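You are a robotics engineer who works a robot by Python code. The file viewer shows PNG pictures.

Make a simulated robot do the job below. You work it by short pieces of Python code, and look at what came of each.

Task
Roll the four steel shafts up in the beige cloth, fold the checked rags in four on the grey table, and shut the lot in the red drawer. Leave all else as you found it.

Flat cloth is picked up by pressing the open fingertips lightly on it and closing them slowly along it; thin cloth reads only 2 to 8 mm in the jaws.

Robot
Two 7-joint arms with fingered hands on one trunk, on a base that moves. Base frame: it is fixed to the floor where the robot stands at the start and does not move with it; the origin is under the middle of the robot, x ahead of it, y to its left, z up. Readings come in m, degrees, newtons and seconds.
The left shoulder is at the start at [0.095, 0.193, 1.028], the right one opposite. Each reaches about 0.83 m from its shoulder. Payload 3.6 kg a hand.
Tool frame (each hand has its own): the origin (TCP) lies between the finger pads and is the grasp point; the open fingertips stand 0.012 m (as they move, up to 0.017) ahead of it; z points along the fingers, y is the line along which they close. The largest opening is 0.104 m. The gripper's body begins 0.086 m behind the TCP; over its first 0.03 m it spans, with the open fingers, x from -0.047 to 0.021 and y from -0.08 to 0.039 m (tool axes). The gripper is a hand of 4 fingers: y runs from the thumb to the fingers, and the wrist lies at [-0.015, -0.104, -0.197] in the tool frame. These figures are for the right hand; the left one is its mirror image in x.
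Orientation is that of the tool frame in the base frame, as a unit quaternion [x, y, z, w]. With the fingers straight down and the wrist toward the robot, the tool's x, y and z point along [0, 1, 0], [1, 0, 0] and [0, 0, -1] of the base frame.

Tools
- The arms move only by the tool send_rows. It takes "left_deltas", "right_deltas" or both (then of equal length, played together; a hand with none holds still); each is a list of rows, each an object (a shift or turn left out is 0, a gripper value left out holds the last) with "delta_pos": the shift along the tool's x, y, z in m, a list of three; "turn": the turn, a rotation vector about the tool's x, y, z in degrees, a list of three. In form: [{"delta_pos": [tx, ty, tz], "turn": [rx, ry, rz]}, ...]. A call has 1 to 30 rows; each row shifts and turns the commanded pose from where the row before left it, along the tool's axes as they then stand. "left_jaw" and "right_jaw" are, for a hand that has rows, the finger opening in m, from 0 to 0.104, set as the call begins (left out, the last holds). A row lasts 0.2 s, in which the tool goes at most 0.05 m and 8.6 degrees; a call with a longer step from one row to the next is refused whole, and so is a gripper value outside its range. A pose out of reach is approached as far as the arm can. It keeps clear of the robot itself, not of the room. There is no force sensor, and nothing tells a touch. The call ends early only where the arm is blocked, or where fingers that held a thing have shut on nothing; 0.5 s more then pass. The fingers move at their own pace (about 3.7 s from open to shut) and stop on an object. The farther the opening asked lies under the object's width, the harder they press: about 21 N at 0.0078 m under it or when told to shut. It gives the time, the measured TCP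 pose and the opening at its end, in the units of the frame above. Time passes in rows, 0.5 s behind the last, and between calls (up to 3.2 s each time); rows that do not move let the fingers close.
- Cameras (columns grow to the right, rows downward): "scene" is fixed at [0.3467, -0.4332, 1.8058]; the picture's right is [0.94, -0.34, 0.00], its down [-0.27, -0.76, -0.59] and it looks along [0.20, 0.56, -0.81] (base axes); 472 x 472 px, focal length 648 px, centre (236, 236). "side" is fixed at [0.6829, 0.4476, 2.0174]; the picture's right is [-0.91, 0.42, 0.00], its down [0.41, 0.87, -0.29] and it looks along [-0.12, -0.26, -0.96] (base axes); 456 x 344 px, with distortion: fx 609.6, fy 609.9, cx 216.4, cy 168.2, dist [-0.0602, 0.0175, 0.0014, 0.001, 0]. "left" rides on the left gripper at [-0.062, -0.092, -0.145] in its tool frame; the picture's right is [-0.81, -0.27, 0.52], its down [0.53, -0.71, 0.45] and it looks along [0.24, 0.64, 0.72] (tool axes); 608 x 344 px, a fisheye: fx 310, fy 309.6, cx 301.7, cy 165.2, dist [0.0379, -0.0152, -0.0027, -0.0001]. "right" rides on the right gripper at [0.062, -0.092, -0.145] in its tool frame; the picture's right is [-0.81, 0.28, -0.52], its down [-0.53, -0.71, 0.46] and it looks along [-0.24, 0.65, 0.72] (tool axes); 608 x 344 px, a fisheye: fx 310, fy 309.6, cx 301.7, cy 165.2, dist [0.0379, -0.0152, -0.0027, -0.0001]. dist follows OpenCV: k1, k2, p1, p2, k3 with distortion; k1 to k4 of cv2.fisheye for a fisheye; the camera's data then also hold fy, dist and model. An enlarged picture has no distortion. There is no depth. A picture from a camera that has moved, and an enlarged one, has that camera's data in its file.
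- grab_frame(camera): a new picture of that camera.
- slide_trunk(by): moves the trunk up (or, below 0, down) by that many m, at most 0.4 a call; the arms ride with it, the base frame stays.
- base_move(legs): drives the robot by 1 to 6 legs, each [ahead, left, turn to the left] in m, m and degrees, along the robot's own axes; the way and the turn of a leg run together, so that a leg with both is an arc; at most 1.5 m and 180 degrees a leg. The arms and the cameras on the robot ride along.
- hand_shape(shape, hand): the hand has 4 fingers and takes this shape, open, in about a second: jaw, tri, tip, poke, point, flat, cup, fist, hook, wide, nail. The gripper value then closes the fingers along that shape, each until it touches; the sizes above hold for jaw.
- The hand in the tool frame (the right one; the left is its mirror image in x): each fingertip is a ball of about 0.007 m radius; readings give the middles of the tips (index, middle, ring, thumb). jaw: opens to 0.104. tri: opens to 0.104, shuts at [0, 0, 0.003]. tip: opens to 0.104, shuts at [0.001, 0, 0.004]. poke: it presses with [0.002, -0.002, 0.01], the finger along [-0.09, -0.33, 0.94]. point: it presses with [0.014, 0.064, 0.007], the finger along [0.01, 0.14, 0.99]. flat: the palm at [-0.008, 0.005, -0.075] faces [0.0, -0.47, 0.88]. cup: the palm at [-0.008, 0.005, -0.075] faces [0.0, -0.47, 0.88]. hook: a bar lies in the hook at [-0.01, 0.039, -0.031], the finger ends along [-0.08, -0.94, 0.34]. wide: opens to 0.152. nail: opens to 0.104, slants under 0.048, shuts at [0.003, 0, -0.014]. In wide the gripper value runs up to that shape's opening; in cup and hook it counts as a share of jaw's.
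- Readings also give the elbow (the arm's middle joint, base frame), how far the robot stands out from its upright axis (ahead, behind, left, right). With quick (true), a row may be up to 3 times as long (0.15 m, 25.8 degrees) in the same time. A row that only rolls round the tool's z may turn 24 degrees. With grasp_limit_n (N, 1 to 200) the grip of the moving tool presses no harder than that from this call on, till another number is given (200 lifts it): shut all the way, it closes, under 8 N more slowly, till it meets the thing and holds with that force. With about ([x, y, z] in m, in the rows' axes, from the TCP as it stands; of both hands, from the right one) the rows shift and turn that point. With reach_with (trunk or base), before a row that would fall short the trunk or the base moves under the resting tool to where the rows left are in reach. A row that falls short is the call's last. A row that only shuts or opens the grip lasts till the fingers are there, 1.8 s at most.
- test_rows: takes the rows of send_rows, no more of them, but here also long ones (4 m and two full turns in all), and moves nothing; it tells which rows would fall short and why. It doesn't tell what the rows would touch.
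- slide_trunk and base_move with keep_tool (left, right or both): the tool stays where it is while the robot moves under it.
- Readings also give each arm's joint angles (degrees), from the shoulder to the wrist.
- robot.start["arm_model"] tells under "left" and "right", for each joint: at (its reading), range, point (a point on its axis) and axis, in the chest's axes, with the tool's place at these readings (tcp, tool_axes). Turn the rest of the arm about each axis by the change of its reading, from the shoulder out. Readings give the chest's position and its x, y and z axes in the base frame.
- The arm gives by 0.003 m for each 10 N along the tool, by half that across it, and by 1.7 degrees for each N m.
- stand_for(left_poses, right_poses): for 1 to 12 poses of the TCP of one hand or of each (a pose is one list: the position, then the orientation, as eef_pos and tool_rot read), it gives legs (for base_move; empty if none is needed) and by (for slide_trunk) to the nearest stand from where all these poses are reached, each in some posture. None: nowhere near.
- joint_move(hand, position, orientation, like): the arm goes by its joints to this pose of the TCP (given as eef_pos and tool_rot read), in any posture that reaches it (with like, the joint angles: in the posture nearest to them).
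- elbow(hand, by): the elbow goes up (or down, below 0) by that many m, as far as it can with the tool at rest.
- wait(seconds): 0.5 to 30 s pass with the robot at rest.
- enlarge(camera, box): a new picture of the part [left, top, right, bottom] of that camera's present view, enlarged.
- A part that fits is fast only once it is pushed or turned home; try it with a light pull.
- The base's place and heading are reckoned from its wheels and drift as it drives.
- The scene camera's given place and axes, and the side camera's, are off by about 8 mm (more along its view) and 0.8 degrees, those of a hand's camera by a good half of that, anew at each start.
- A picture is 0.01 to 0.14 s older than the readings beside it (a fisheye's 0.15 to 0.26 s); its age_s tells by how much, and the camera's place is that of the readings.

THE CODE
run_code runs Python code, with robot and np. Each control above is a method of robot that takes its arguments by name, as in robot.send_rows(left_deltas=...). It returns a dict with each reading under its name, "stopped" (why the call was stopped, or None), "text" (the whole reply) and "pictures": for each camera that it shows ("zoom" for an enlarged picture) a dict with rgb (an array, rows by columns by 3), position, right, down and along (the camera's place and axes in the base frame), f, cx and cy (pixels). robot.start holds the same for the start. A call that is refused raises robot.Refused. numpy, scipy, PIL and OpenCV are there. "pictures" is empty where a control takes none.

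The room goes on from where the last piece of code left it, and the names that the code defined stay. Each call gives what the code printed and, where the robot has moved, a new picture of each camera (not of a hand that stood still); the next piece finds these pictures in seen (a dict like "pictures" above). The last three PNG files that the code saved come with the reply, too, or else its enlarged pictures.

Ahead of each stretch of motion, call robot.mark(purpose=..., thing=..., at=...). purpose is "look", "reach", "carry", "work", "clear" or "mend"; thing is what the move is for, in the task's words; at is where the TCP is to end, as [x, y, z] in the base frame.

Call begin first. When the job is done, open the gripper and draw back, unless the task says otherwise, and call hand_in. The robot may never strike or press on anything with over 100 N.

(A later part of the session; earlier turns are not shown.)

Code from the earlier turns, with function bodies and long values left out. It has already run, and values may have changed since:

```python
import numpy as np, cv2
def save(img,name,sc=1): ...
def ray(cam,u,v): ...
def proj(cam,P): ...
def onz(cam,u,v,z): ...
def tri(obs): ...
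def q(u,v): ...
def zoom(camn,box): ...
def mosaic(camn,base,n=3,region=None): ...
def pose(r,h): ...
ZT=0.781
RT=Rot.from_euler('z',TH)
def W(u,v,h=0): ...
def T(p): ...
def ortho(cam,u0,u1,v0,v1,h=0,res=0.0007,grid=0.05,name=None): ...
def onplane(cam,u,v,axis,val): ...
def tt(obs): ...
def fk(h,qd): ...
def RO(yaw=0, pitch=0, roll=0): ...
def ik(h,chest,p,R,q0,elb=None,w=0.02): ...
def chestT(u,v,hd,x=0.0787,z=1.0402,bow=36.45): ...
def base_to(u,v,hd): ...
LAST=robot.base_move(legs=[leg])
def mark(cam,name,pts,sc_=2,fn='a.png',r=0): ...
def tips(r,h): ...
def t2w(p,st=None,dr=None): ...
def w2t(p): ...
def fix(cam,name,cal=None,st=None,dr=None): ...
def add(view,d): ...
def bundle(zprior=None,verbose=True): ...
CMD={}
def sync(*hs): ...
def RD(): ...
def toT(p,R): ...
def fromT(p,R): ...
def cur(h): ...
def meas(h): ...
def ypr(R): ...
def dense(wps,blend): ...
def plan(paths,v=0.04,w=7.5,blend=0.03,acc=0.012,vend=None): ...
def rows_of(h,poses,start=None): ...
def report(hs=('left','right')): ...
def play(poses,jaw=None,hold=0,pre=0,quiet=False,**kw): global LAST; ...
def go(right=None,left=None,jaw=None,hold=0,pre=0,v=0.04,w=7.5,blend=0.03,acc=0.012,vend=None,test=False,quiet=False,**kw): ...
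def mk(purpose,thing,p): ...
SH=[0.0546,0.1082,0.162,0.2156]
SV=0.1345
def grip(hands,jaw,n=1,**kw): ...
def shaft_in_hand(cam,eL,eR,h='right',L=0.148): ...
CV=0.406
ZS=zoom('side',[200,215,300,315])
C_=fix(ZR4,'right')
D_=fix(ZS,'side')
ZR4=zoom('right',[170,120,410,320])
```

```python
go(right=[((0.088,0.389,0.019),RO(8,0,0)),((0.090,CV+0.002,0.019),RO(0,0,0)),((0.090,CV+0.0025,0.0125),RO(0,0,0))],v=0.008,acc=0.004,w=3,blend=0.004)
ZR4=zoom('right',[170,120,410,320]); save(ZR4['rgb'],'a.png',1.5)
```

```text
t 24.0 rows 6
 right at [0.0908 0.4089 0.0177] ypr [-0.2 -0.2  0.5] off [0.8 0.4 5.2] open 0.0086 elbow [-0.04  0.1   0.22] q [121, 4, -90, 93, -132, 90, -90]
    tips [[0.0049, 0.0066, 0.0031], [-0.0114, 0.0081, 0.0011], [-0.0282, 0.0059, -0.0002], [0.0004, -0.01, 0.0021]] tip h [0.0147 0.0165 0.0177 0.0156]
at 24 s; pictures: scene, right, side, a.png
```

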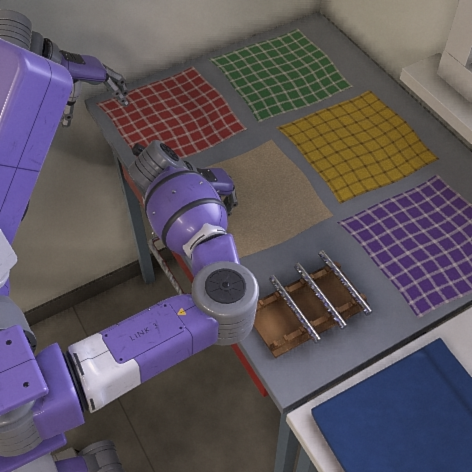

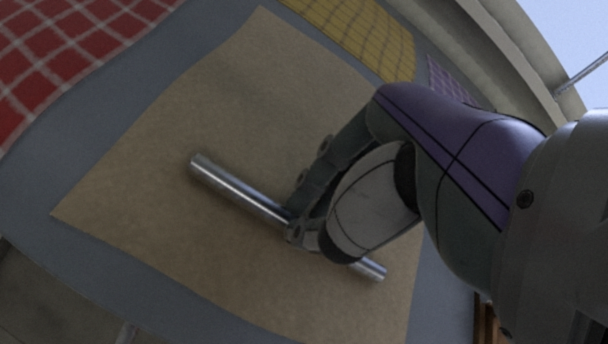

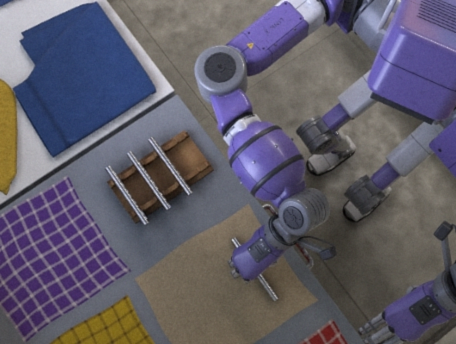

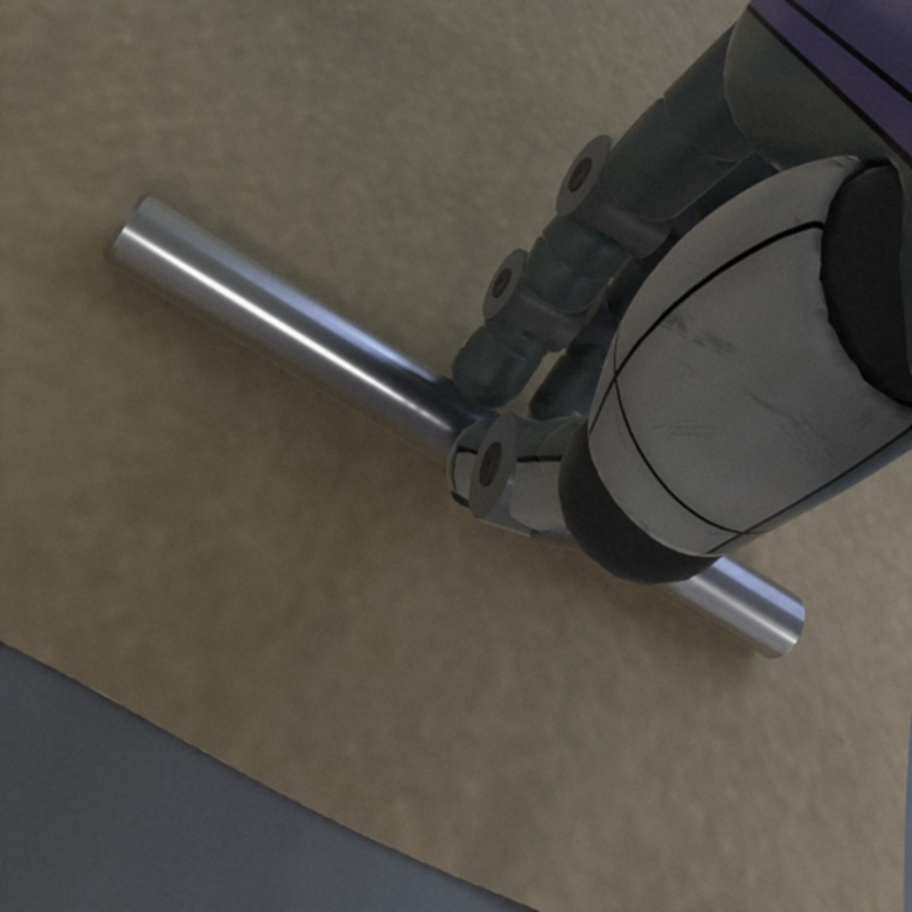

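```python
mk('clear','steel shaft 1',(0.09,CV+0.0025,0.03))
play({'right':[(np.array([0.09,CV+0.0025,h]),RO()) for h in(0.017,0.018,0.020,0.024)]},jaw=0.034,quiet=True)
mk('reach','steel shaft 2',(SH[1],SV+0.002,0.024))
go(right=[((0.092,CV-0.01,0.06),RO()),((SH[1],SV+0.01,0.068),RO()),((SH[1],SV+0.002,0.024),RO())],v=0.04,acc=0.012,vend=0.005,blend=0.025)
D_=fix(zoom('side',[200,215,300,315]),'side'); save(D_['rgb'],'b.png',2)
ZR4=zoom('right',[160,110,390,320]); save(ZR4['rgb'],'a.png',1.5)
```

```text
t 28.4 rows 14
 right at [0.1087 0.1357 0.0241] ypr [-0.1 -0.   0.2] off [ 0.5 -0.8  0.1] open 0.0338 elbow [-0.14 -0.13  0.22] q [119, 52, -86, 118, -129, 76, -110]
    tips [[0.0063, 0.0238, 0.0042], [-0.0107, 0.0242, 0.004], [-0.028, 0.0237, 0.0001], [-0.0001, -0.0256, 0.003]] tip h [0.0199 0.0201 0.0239 0.0211]
at 28 s; pictures: scene, right, side, b.png, a.png
```

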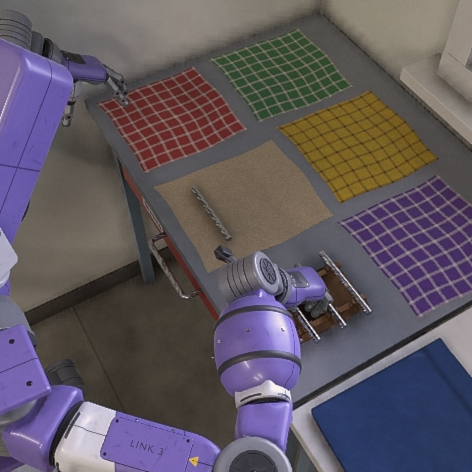

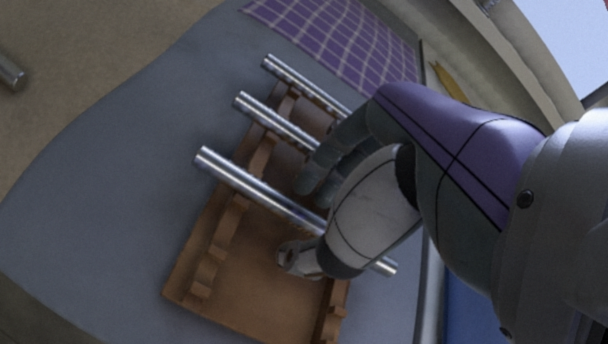

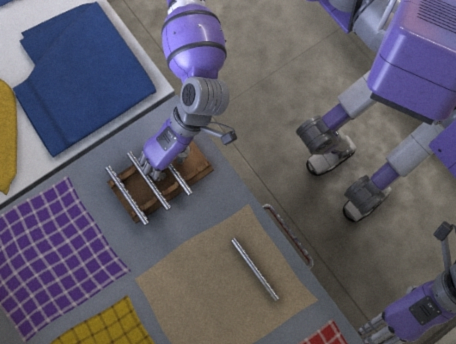

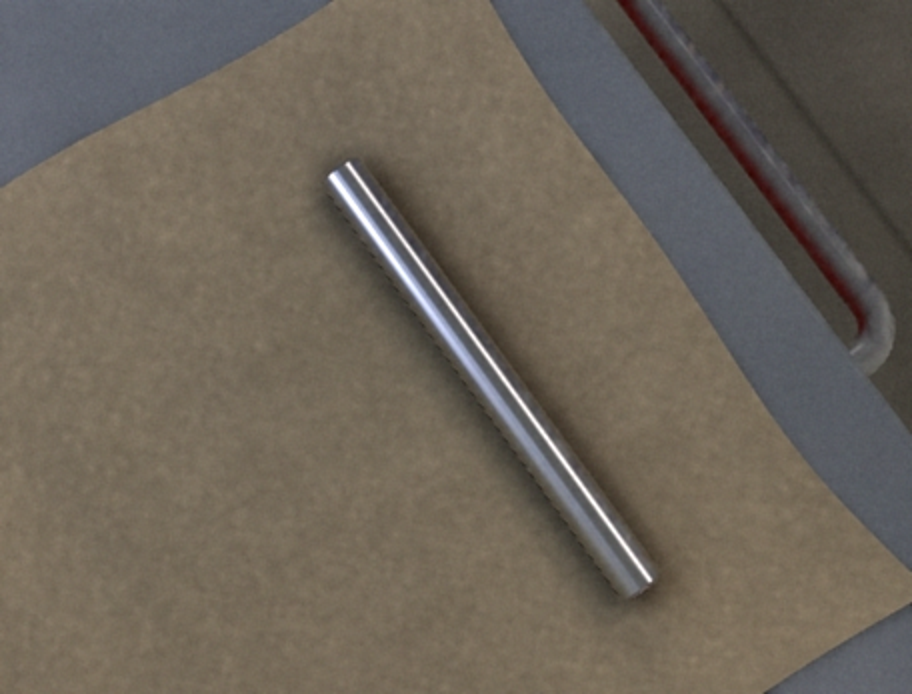

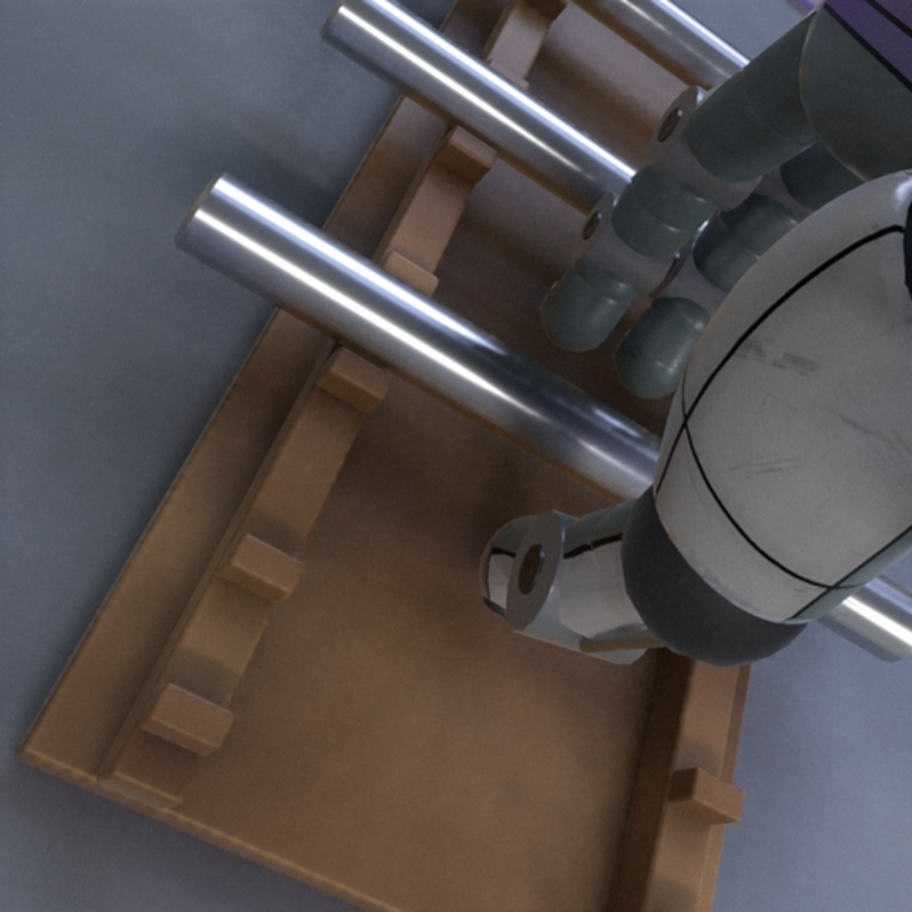

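```python
print(T(onz(D_,341/2,169/2,ZT+0.008)),T(onz(D_,639/2,590/2,ZT+0.008)))
grip(['right'],0.0,grasp_limit_n=16)
mk('carry','steel shaft 2',(0.119,CV+0.002,0.0135))
go(right=[((SH[1],SV+0.002,0.058),RO()),((0.119,CV+0.002,0.055),RO()),((0.119,CV+0.002,0.036),RO())],v=0.035,acc=0.007,blend=0.02)
ZR4=zoom('right',[160,110,400,330]); save(ZR4['rgb'],'a.png',1.5)
```

```text
[0.088  0.3335 0.008 ] [0.0889 0.4815 0.008 ]
t 30.2 rows 1
 right at [0.1085 0.1362 0.0234] ypr [ 0.2 -0.   0.2] off [ 0.3 -0.3 -0.6] open 0.0083 elbow [-0.14 -0.13  0.22] q [119, 52, -86, 118, -129, 76, -110]
    tips [[0.0058, 0.0099, 0.0038], [-0.0115, 0.0104, 0.0034], [-0.0279, 0.0105, 0.0019], [0.0004, -0.012, 0.0034]] tip h [0.0196 0.02   0.0214 0.02  ]
t 33.3 rows 14
 right at [0.1195 0.4077 0.0361] ypr [-0.   0.1  0.1] off [ 0.5 -0.3  0.1] open 0.0075 elbow [-0.04  0.11  0.23] q [122, 3, -88, 87, -131, 88, -96]
    tips [[0.0056, 0.0094, 0.0035], [-0.0115, 0.0104, 0.0034], [-0.0274, 0.009, 0.0002], [0.0004, -0.012, 0.0034]] tip h [0.0326 0.0327 0.0358 0.0327]
at 33 s; pictures: scene, right, side, a.png
```

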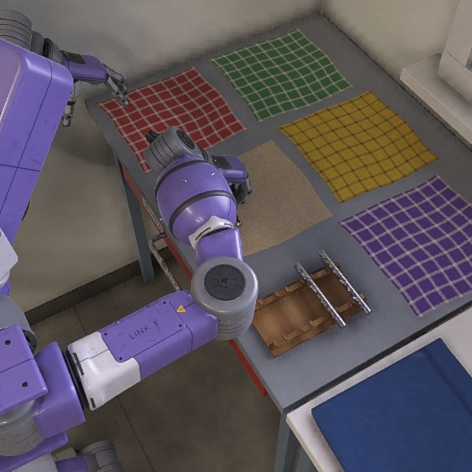

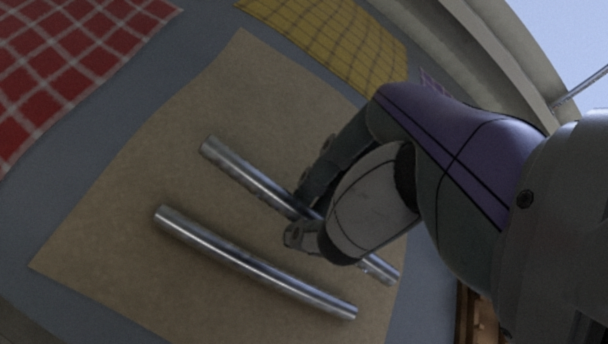

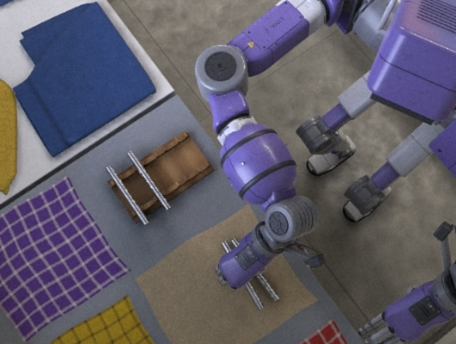

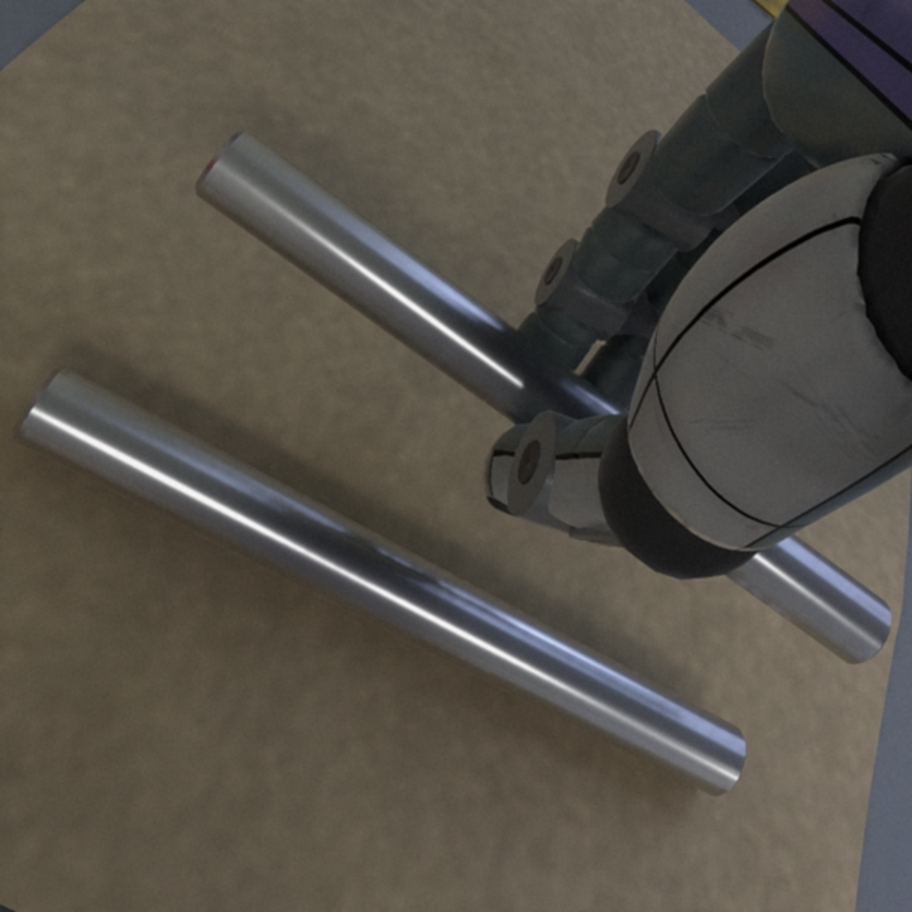

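```python
C_=fix(ZR4,'right'); p,R=meas('right')
def inhand(cam,e,h='right',xv=None):
    p,R=meas(h); o,d=ray(cam,*e); o=R.inv().apply(T(o)-p); d=R.inv().apply(RT.inv().apply(d)); return o+d*(-0.001-o[1])/d[1]
print(inhand(C_,(220/1.5,163/1.5)),inhand(C_,(868/1.5,632/1.5)))
go(right=[((0.119,CV+0.002,0.0135),RO())],v=0.01,acc=0.005,vend=0.003,quiet=True)
mk('clear','steel shaft 2',(0.119,CV+0.002,0.03))
grip(['right'],0.017)
ZR4=zoom('right',[160,110,400,330]); save(ZR4['rgb'],'a.png',1.5)
```

```text
[ 0.0707 -0.001  -0.0138] [-0.0862 -0.001   0.0065]
t 35.7 rows 1
 right at [0.1196 0.408  0.0139] ypr [-0.  -0.   0.2] off [0.6 0.  0.4] open 0.0182 elbow [-0.04  0.11  0.21] q [120, 3, -89, 87, -133, 86, -95]
    tips [[0.006, 0.015, 0.0039], [-0.0115, 0.015, 0.0044], [-0.028, 0.0156, -0.0005], [0.0001, -0.0158, 0.002]] tip h [0.01   0.0095 0.0143 0.0119]
at 36 s; pictures: scene, right, side, a.png
```

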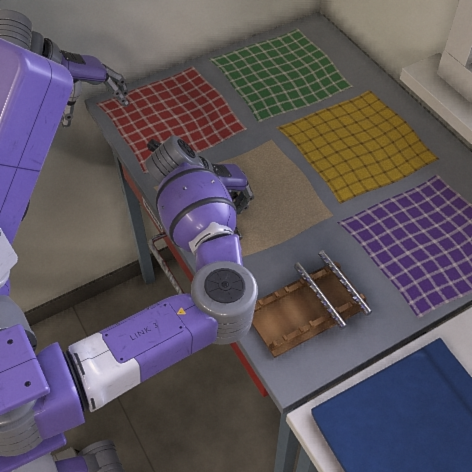

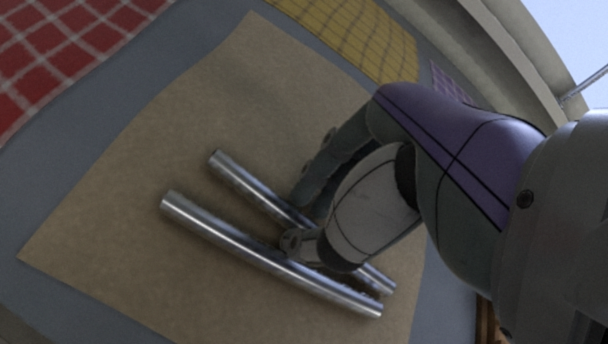

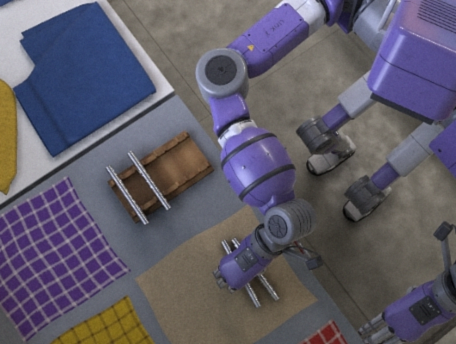

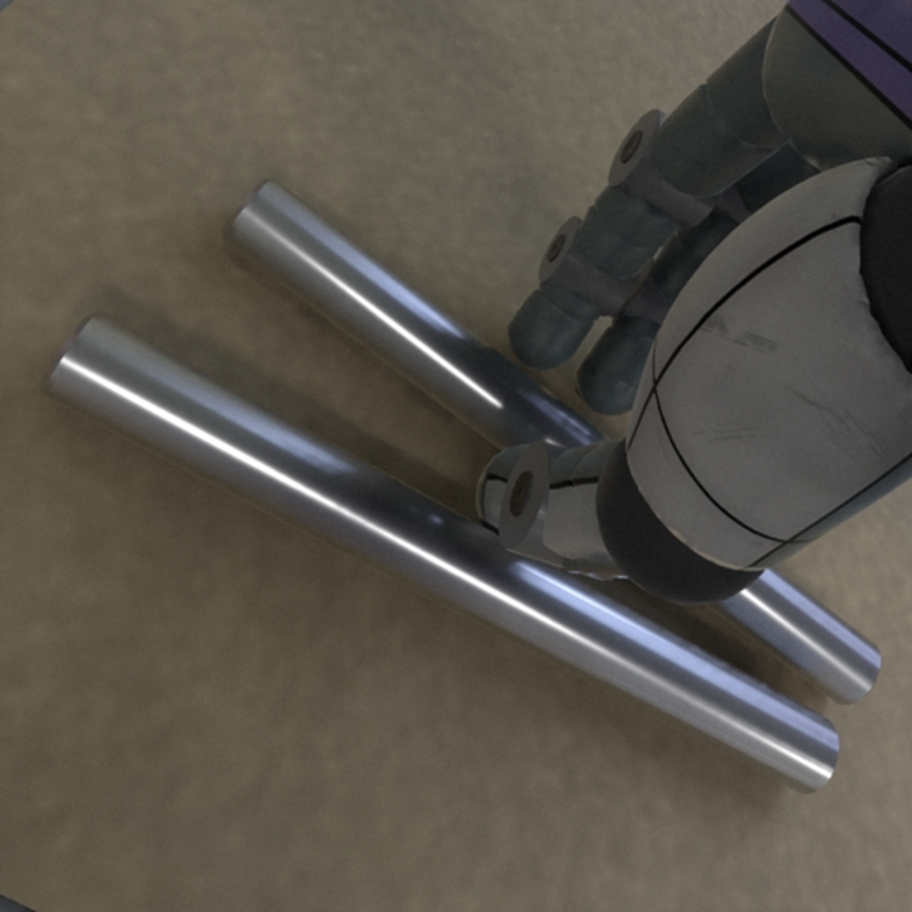

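```python
C_=fix(ZR4,'right')
print(T(onz(C_,250/1.5,210/1.5,ZT+0.008)),T(onz(C_,857/1.5,672/1.5,ZT+0.008)),T(onz(C_,68/1.5,355/1.5,ZT+0.008)),T(onz(C_,815/1.5,755/1.5,ZT+0.008)))
def two_part(ps,k_,jaw1,jaw2,**kw):
    play({h:p[:k_] for h,p in ps.items()},jaw=jaw1,quiet=True); return play({h:p[k_:] for h,p in ps.items()},jaw=jaw2,**kw)
def fetch(i,u_from,u_to):
    mk('reach',f'steel shaft {i+1}',(SH[i],SV+0.001,0.024))
    go(right=[((u_from,CV+0.002,0.03),RO())],v=0.012,acc=0.01,vend=0.02,quiet=True)
    go(right=[((u_from+0.002,CV-0.01,0.06),RO()),((SH[i],SV+0.01,0.068),RO()),((SH[i],SV+0.001,0.024),RO())],jaw=0.032,v=0.04,acc=0.014,vend=0.005,blend=0.025,quiet=True)
    grip(['right'],0.0,grasp_limit_n=16)
    mk('carry',f'steel shaft {i+1}',(u_to,CV+0.002,0.0135))
    go(right=[((SH[i],SV+0.001,0.058),RO()),((u_to,CV+0.002,0.055),RO(3)),((u_to,CV+0.002,0.036),RO(3))],v=0.035,acc=0.007,blend=0.02)
fetch(2,0.119,0.149)
ZR4=zoom('right',[160,110,400,330]); save(ZR4['rgb'],'a.png',1.5)
```

```text
[0.1271 0.4712 0.008 ] [0.1085 0.325  0.008 ] [0.0886 0.4815 0.008 ] [0.0895 0.3335 0.008 ]
t 42.2 rows 1
 right at [0.1622 0.1355 0.0231] ypr [-0.  -0.   0.2] off [ 0.2 -0.  -0.9] open 0.0096 elbow [-0.12 -0.11  0.22] q [119, 46, -85, 104, -127, 72, -117]
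    tips [[0.0074, 0.0091, 0.004], [-0.0111, 0.0092, 0.0036], [-0.0282, 0.0097, 0.0009], [0.0011, -0.013, 0.0027]] tip h [0.0191 0.0195 0.0221 0.0204]
t 45.3 rows 14
 right at [0.1493 0.4084 0.0364] ypr [ 3.1 -0.   0.2] off [0.3 0.4 0.4] open 0.0091 elbow [-0.04  0.11  0.22] q [122, 3, -87, 80, -130, 82, -103]
    tips [[0.0061, 0.0092, 0.0041], [-0.0101, 0.0085, 0.0024], [-0.0275, 0.0083, -0.0009], [0.0011, -0.013, 0.0027]] tip h [0.0323 0.034  0.0372 0.0337]
at 45 s; pictures: scene, right, side, a.png
```

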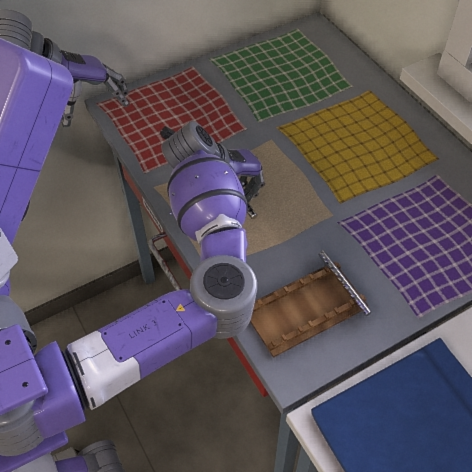

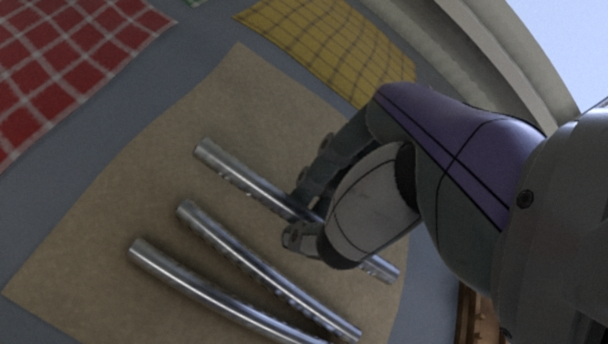

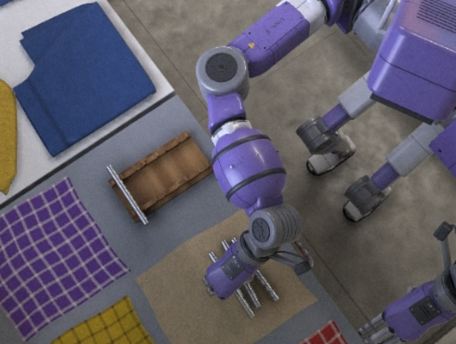

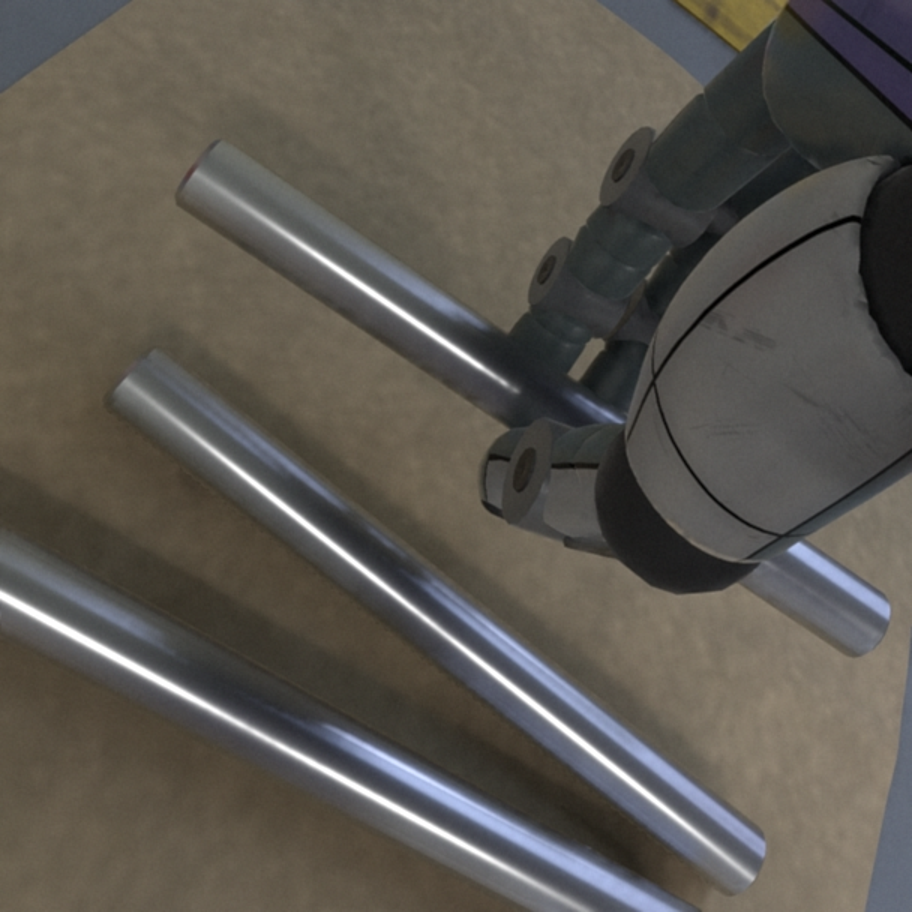

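```python
go(right=[((0.149,CV+0.005,0.0135),RO(4))],v=0.01,acc=0.005,vend=0.003,quiet=True)
mk('clear','steel shaft 3',(0.149,CV+0.005,0.03))
grip(['right'],0.017)
ZR4=zoom('right',[160,110,400,330]); save(ZR4['rgb'],'b.png',1.5); CB=fix(ZR4,'right')
def fetch(i,u_to):
    p,R=cur('right')
    mk('reach',f'steel shaft {i+1}',(SH[i],SV+0.001,0.024))
    go(right=[((p[0],p[1],0.03),R)],v=0.012,acc=0.01,vend=0.02,quiet=True)
    go(right=[((p[0]+0.002,CV-0.01,0.06),R),((SH[i],SV+0.01,0.068),RO()),((SH[i],SV+0.001,0.024),RO())],jaw=0.032,v=0.04,acc=0.014,vend=0.005,blend=0.025,quiet=True)
    grip(['right'],0.0,grasp_limit_n=16)
    mk('carry',f'steel shaft {i+1}',(u_to,CV+0.005,0.0135))
    go(right=[((SH[i],SV+0.001,0.058),RO()),((u_to,CV+0.005,0.055),RO(4)),((u_to,CV+0.005,0.036),RO(4))],v=0.035,acc=0.007,blend=0.02)
fetch(3,0.179)
ZR4=zoom('right',[130,110,400,344]); save(ZR4['rgb'],'a.png',1.5)
```

```text
t 47.8 rows 1
 right at [0.149  0.4112 0.0143] ypr [ 4.1 -0.   0.2] off [-0.   0.2  0.8] open 0.0182 elbow [-0.04  0.11  0.21] q [120, 2, -88, 80, -132, 80, -103]
    tips [[0.0056, 0.0158, 0.0041], [-0.0107, 0.0149, 0.0035], [-0.0284, 0.0157, 0.001], [-0.0001, -0.0168, 0.0018]] tip h [0.0102 0.0108 0.0132 0.0125]
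t 54.1 rows 1
 right at [0.2159 0.1349 0.0229] ypr [-0.  -0.2  0.1] off [ 0.3 -0.6 -1.1] open 0.0078 elbow [-0.1  -0.08  0.22] q [119, 40, -84, 90, -125, 68, -125]
    tips [[0.0064, 0.0092, 0.0043], [-0.0115, 0.0094, 0.0031], [-0.0278, 0.0085, 0.0001], [0.0008, -0.011, 0.0017]] tip h [0.0186 0.0198 0.0228 0.0212]
t 57.6 rows 15
 right at [0.1796 0.4109 0.036 ] ypr [ 4.2 -0.1  0.4] off [ 0.6 -0.1 -0. ] open 0.006 elbow [-0.04  0.12  0.23] q [122, 0, -87, 72, -129, 78, -110]
    tips [[0.006, 0.0078, 0.0035], [-0.0104, 0.0069, 0.0025], [-0.0272, 0.0067, -0.0007], [0.0009, -0.008, 0.0025]] tip h [0.0326 0.0334 0.0365 0.0335]
at 58 s; pictures: scene, right, side, b.png, a.png
```

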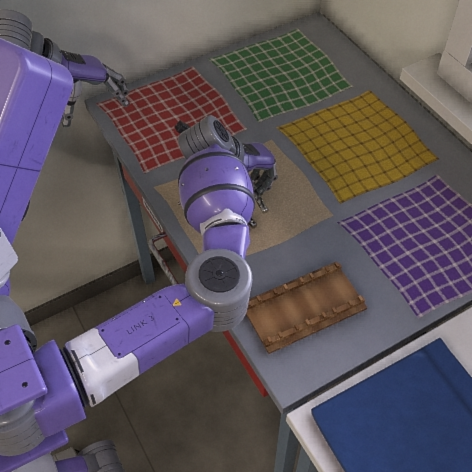

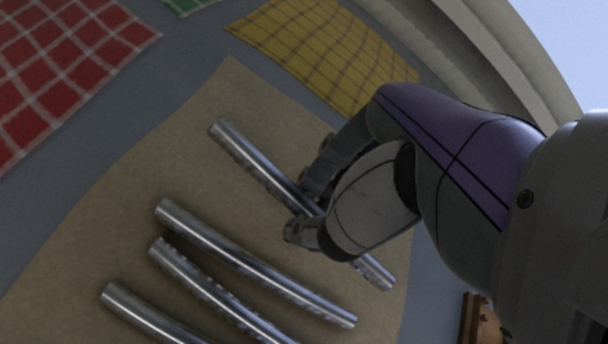

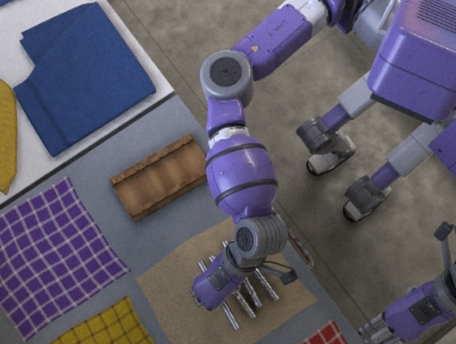

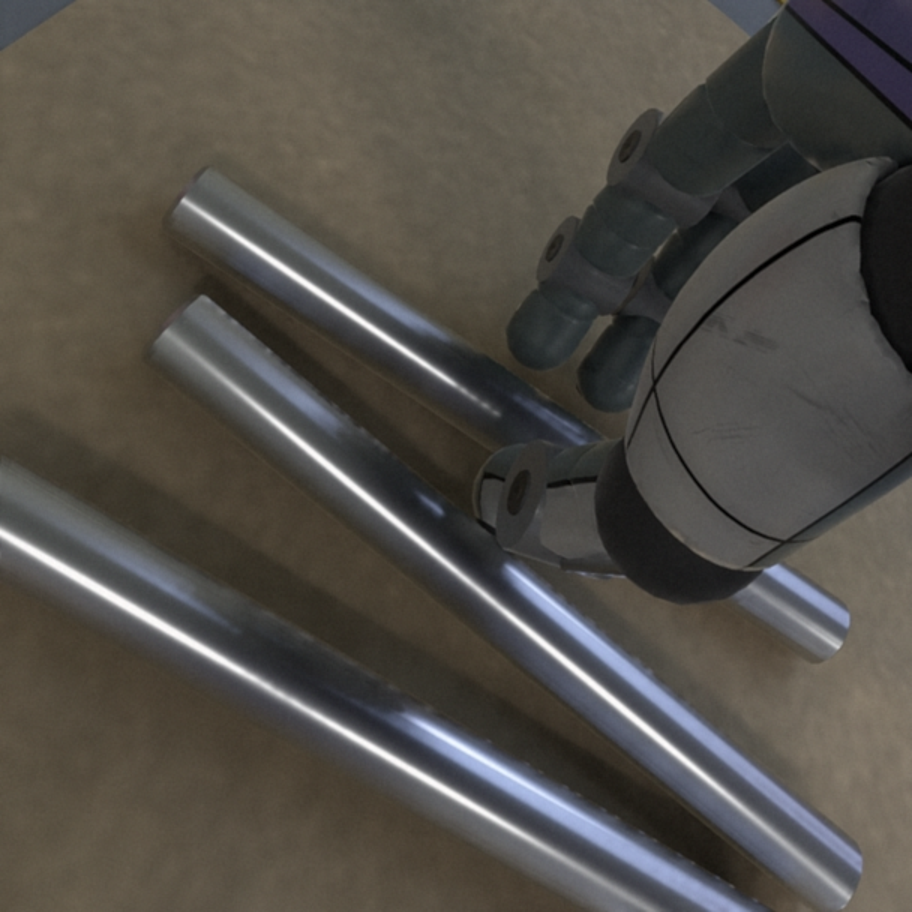

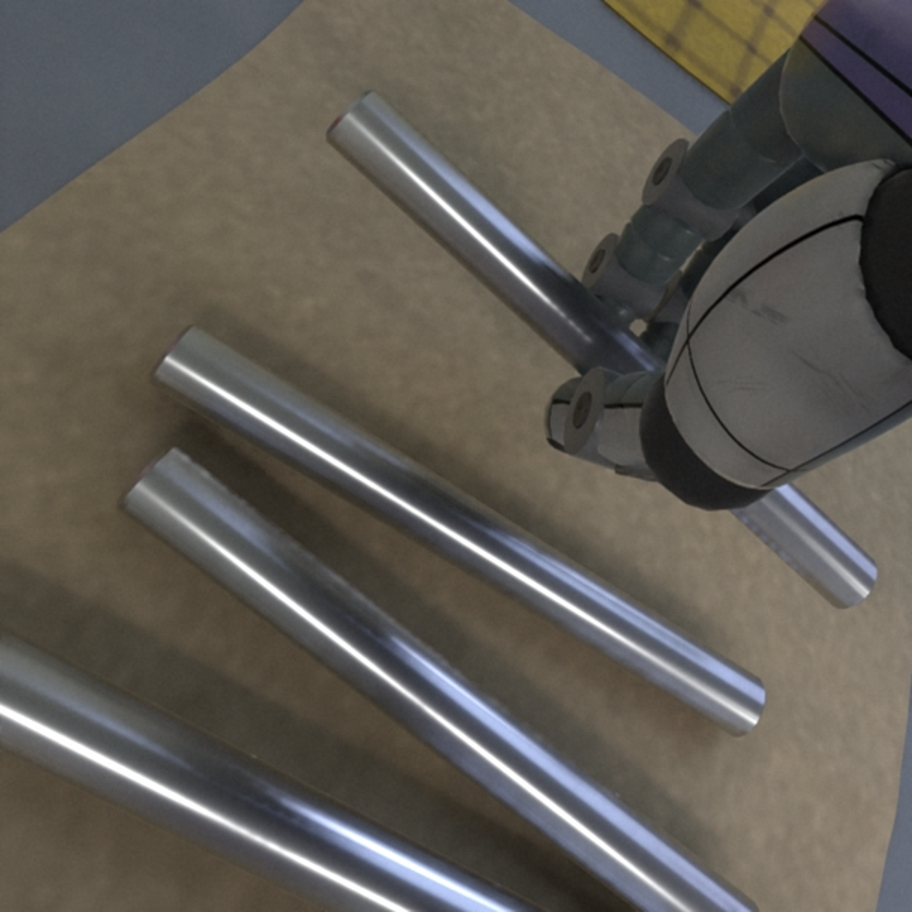

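```python
C_=fix(ZR4,'right')
a,b=shaft_in_hand(C_,(352/1.5,115/1.5),(857/1.5,585/1.5))
p,R=meas('right'); print(p+R.apply(a),p+R.apply(b))
print('s3',T(onz(C_,175/1.5,355/1.5,ZT+0.008)),T(onz(C_,745/1.5,708/1.5,ZT+0.008)))
ZS=zoom('side',[180,230,290,340]); mark(ZS,'side',{'a':W(*(p+R.apply(a))),'b':W(*(p+R.apply(b)))},2,'a.png')
```

```text
ends in tool [ 0.0716  0.012  -0.0157] [-0.0741 -0.0122 -0.0026] yaw 9.432320218733802 dip -5.078663164195005 [np.float64(0.6236273410258897), np.float64(1.0764458789304072), np.float64(-3.7475850053200426), np.float64(2.0693032681857555)]
[0.1862 0.4831 0.0522] [0.1728 0.336  0.038 ]
s3 [0.1472 0.4837 0.008 ] [0.1478 0.3365 0.008 ]
a.png a [471.7 623.4]
a.png b [232.3 203.1]
at 58 s; pictures: a.png
```

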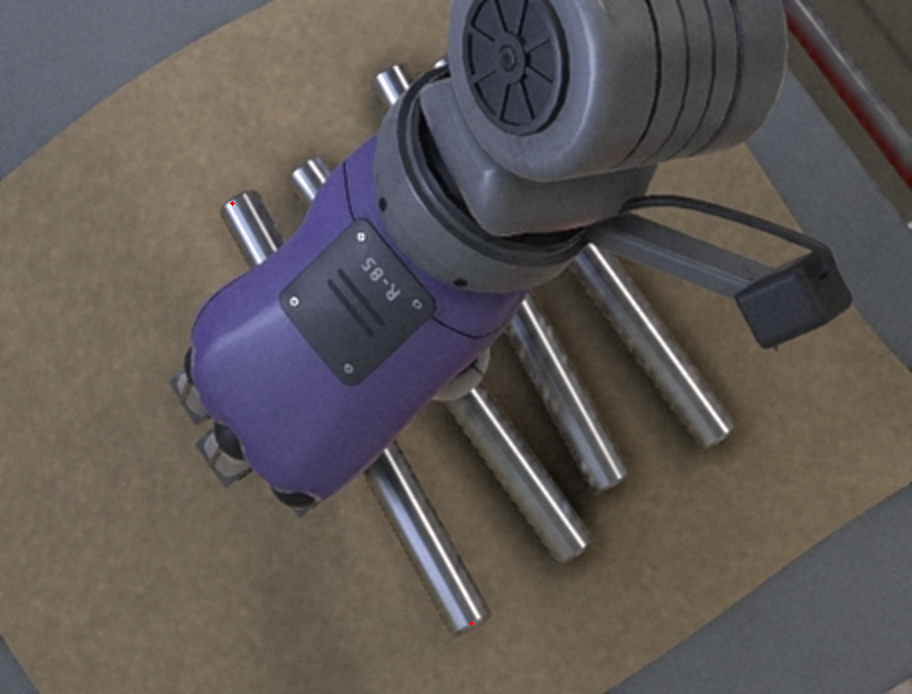

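```python
go(right=[((0.178,CV+0.004,0.0135),RO(7.5))],v=0.01,acc=0.005,vend=0.003,quiet=True)
mk('clear','steel shaft 4',(0.178,CV+0.004,0.0135))
grip(['right'],0.017)
ZR4=zoom('right',[90,110,400,344]); save(ZR4['rgb'],'a.png',1.5)
```

```text
t 60.6 rows 1
 right at [0.1785 0.4101 0.014 ] ypr [ 7.3 -0.   0.3] off [0.5 0.1 0.5] open 0.0192 elbow [-0.04  0.12  0.21] q [120, 2, -88, 72, -130, 74, -111]
    tips [[0.0059, 0.0162, 0.0024], [-0.0109, 0.0136, 0.0043], [-0.0263, 0.0163, 0.001], [0.0003, -0.018, 0.0025]] tip h [0.0116 0.0097 0.0129 0.0115]
at 61 s; pictures: scene, right, side, a.png
```

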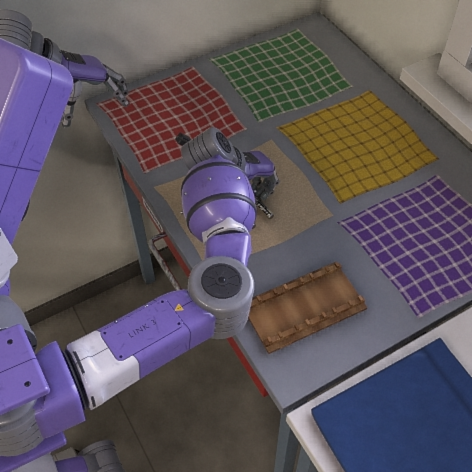

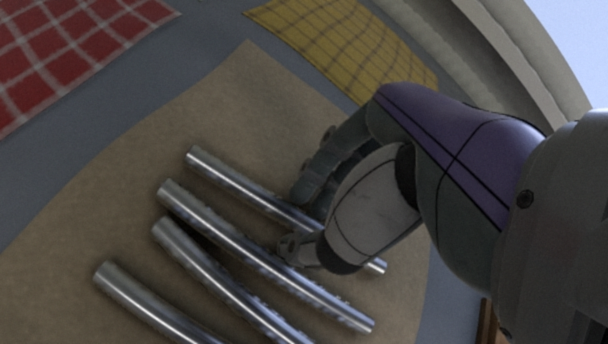

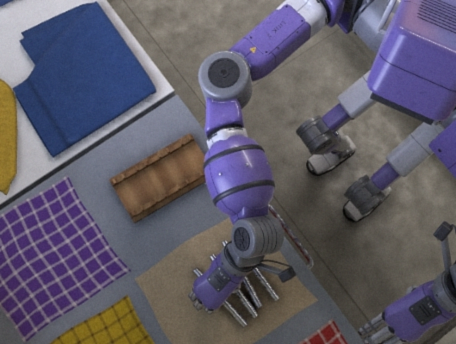

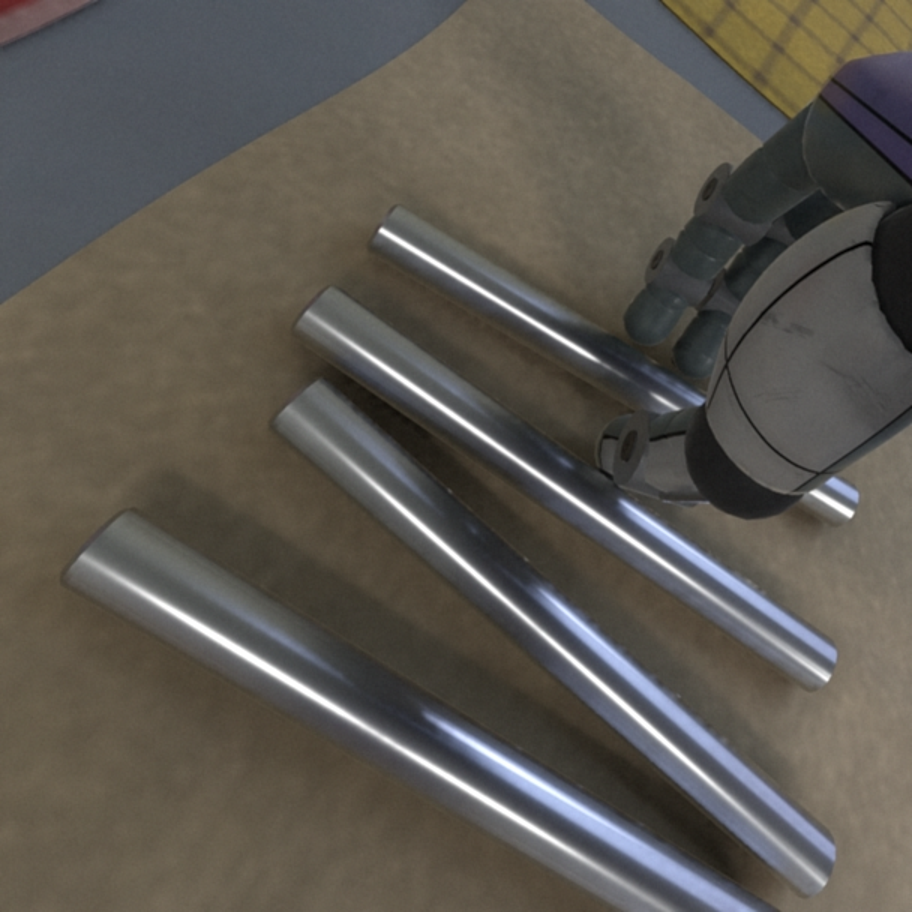

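```python
def at(pt,target,R): return (np.array(target,float)-R.apply(pt),R)
FB=np.array([-0.003,0.0185,0.0035])
mk('work','steel shafts',(0.125,CV+0.008,0.02))
go(right=[at(FB,(0.197,CV+0.006,0.0115),RO(3,15)),at(FB,(0.193,CV+0.008,0.011),RO(0,30)),at(FB,(0.160,CV+0.008,0.0105),RO(0,30))],jaw=0.024,v=0.008,acc=0.004,w=6,blend=0.005)
ZR4=zoom('right',[90,80,400,344]); save(ZR4['rgb'],'a.png',1.5)
```

```text
t 62.3 rows 11
 right at [0.1787 0.4154 0.0223] ypr [ 1.4 24.1  0.3] off [33.  -1.6 -0.5] open 0.0237 elbow [-0.08  0.24  0.24] q [125, -22, -82, 16, -106, 81, -142]
    tips [[0.0055, 0.0187, 0.0035], [-0.0108, 0.0193, 0.0038], [-0.027, 0.02, 0.0], [0.0003, -0.0193, 0.0028]] tip h [0.0115 0.0109 0.014  0.0276]
at 62 s; pictures: scene, right, side, a.png
```

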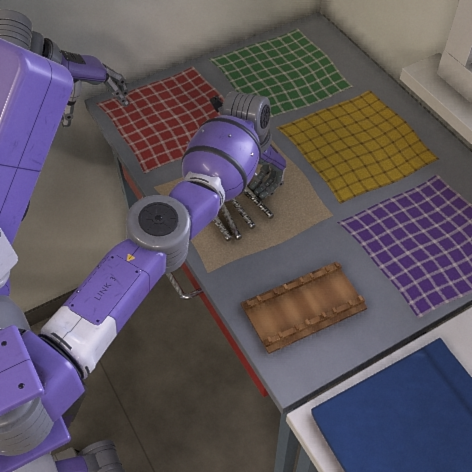

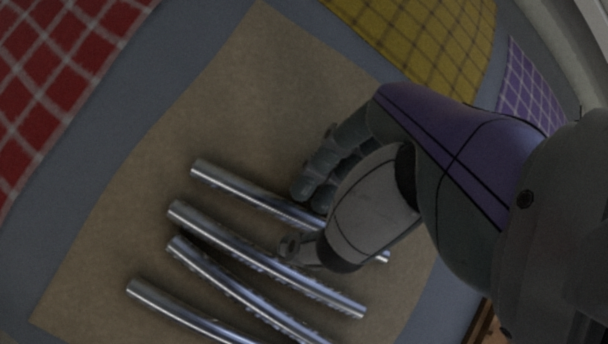

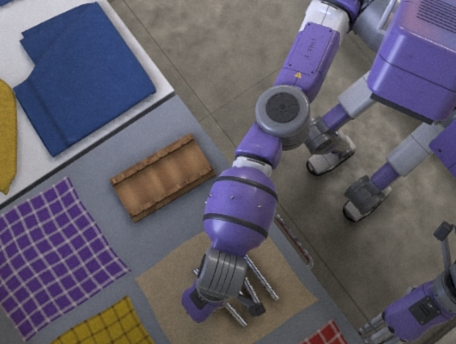

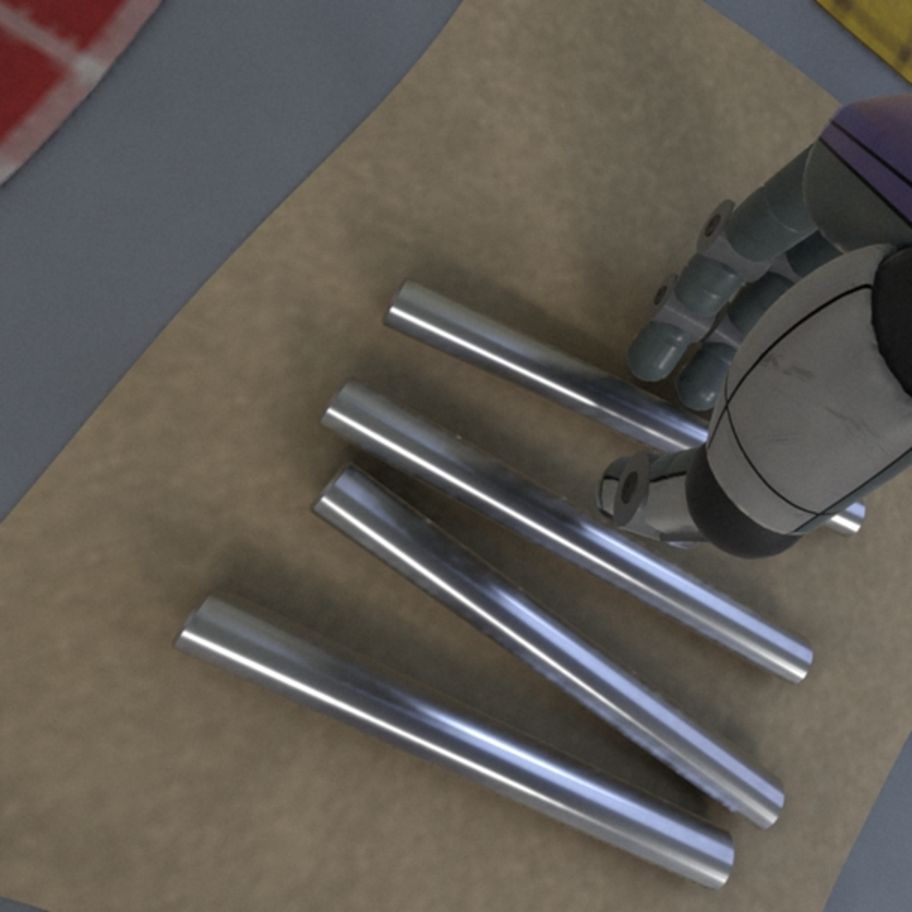

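```python
print(LAST['text']); print([k_ for k_ in LAST])
sync('right')
go(right=[at(FB,(0.160,CV+0.008,0.0105),RO(0,24))],v=0.008,acc=0.004,test=True);
```

```text
time: 62.3
left_eef_pos: [0.3937, 0.5219, 0.9515]
left_tool_rot: [0.641, 0.768, 0.001, 0.001]
left_opening: 0.1037
left_shape: jaw
left_fingertips: [[-0.0055, 0.0581, 0.0037], [0.0117, 0.0585, 0.0042], [0.0282, 0.0595, -0.0005], [0.0003, -0.0589, 0.0024]]
left_joint angles: [48.8, 78.6, 22.9, 133.9, 81.0, -95.5, 38.8]
left_elbow: [0.084, 0.641, 0.984]
right_eef_pos: [0.6422, 0.3602, 0.8033]
right_tool_rot: [0.62, 0.757, -0.16, -0.134]
right_opening: 0.0237
right_shape: jaw
right_fingertips: [[0.0055, 0.0187, 0.0035], [-0.0108, 0.0193, 0.0038], [-0.027, 0.02, 0.0], [0.0003, -0.0193, 0.0028]]
right_joint angles: [125.1, -22.5, -82.2, 15.8, -106.1, 80.7, -142.3]
right_elbow: [0.418, 0.146, 1.025]
right hand out of reach, approached as far as the arm can: row 6 (row 6: joint 2 at its end (1 is at the shoulder); short by 0.002 m and 5.0 degrees)
right joints allow a turn about the tool's z of: [0.0, -30.0]
trunk travel left (down, up): [-0.256, 0.28]
robot x, y, heading: [0.0431, 0.1259, 10.3]
stands out: [0.71, 0.29, 0.57, 0.26]
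chest position: [0.1213, 0.1388, 1.0398]
chest axes: [[0.791, 0.1444, -0.5945], [-0.1795, 0.9838, 0.0001], [0.5849, 0.1067, 0.8041]]
['stopped', 'text', 'time', 'left_eef_pos', 'left_tool_rot', 'left_opening', 'left_shape', 'left_fingertips', 'left_joint angles', 'left_elbow', 'right_eef_pos', 'right_tool_rot', 'right_opening', 'right_shape', 'right_fingertips', 'right_joint angles', 'right_elbow', 'right hand out of reach, approached as far as the arm can', "right joints allow a turn about the tool's z of", 'trunk travel left (down, up)', 'robot x, y, heading', 'stands out', 'chest position', 'chest axes', 'pictures']
every row is in reach
right fingertips at the last pose, as now bent (base frame): [[0.623, 0.365, 0.791], [0.626, 0.348, 0.791], [0.631, 0.332, 0.794], [0.589, 0.353, 0.807]]
at 62 s; pictures: scene, side
```

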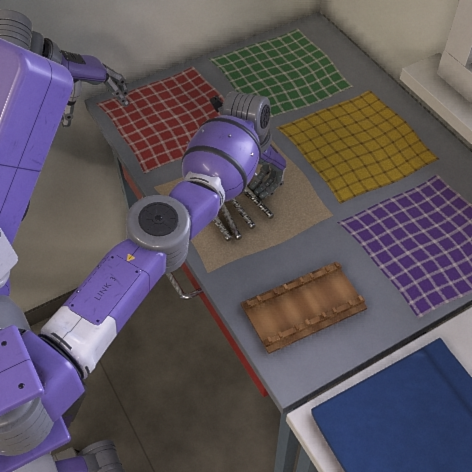

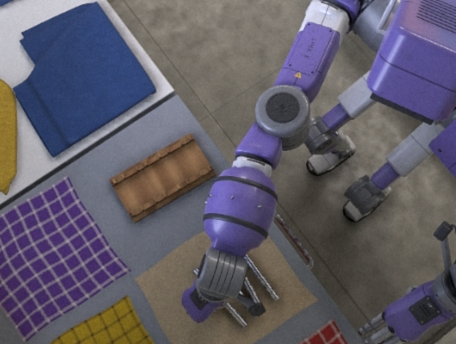

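```python
def check(poses,show=False):
    n=len(next(iter(poses.values()))); st=max(1,int(np.ceil(n/30)))
    r=robot.test_rows(**{h+'_deltas':rows_of(h,p[::-1][::st][::-1])[0] for h,p in poses.items()})
    ok='every row is in reach' in r['text']
    if show or not ok: print(r['text'])
    return ok
def play(poses,jaw=None,hold=0,pre=0,quiet=False,nocheck=False,**kw):
    global LAST
    moving=len(next(iter(poses.values())))>0
    if moving and not nocheck and not check(poses): raise RuntimeError('not in reach; nothing moved')
    poses={h:[cur(h)]*pre+list(ps)+[ps[-1] if len(ps) else cur(h)]*hold for h,ps in poses.items()}
    n=len(next(iter(poses.values())))
    nch=int(np.ceil(n/30)); cuts=np.linspace(0,n,nch+1).round().astype(int)
    for i in range(nch):
        a={}; ends={}
        for h,ps in poses.items():
            a[h+'_deltas'],ends[h]=rows_of(h,ps[cuts[i]:cuts[i+1]])
            j=jaw.get(h) if isinstance(jaw,dict) else jaw
            if j is not None and i==0: a[h+'_jaw']=float(j)
        LAST=robot.send_rows(**a,**kw); CMD.update(ends)
        if LAST['stopped'] or 'out of reach' in LAST['text']:
            print('STOPPED',LAST['stopped'],[l for l in LAST['text'].split('\n') if 'reach' in l]); report(poses); sync(*poses); raise RuntimeError('stopped')
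    if not quiet: print('t',LAST['time'],'rows',n); report(poses)
    return LAST
go(right=[at(FB,(0.160,CV+0.008,0.0105),RO(0,24))],v=0.007,acc=0.004)
ZR4=zoom('right',[90,80,400,344]); save(ZR4['rgb'],'a.png',1.5)
```

```text
t 64.2 rows 7
 right at [0.1453 0.4166 0.0212] ypr [-0.3 23.6 -0.1] off [ 0.8 -0.4 -0. ] open 0.0218 elbow [-0.05  0.18  0.23] q [123, -9, -84, 47, -108, 85, -123]
    tips [[0.0055, 0.0187, 0.0035], [-0.011, 0.0187, 0.005], [-0.027, 0.02, 0.0], [0.0003, -0.0193, 0.0028]] tip h [0.0105 0.0092 0.0133 0.0264]
at 64 s; pictures: scene, right, side, a.png
```

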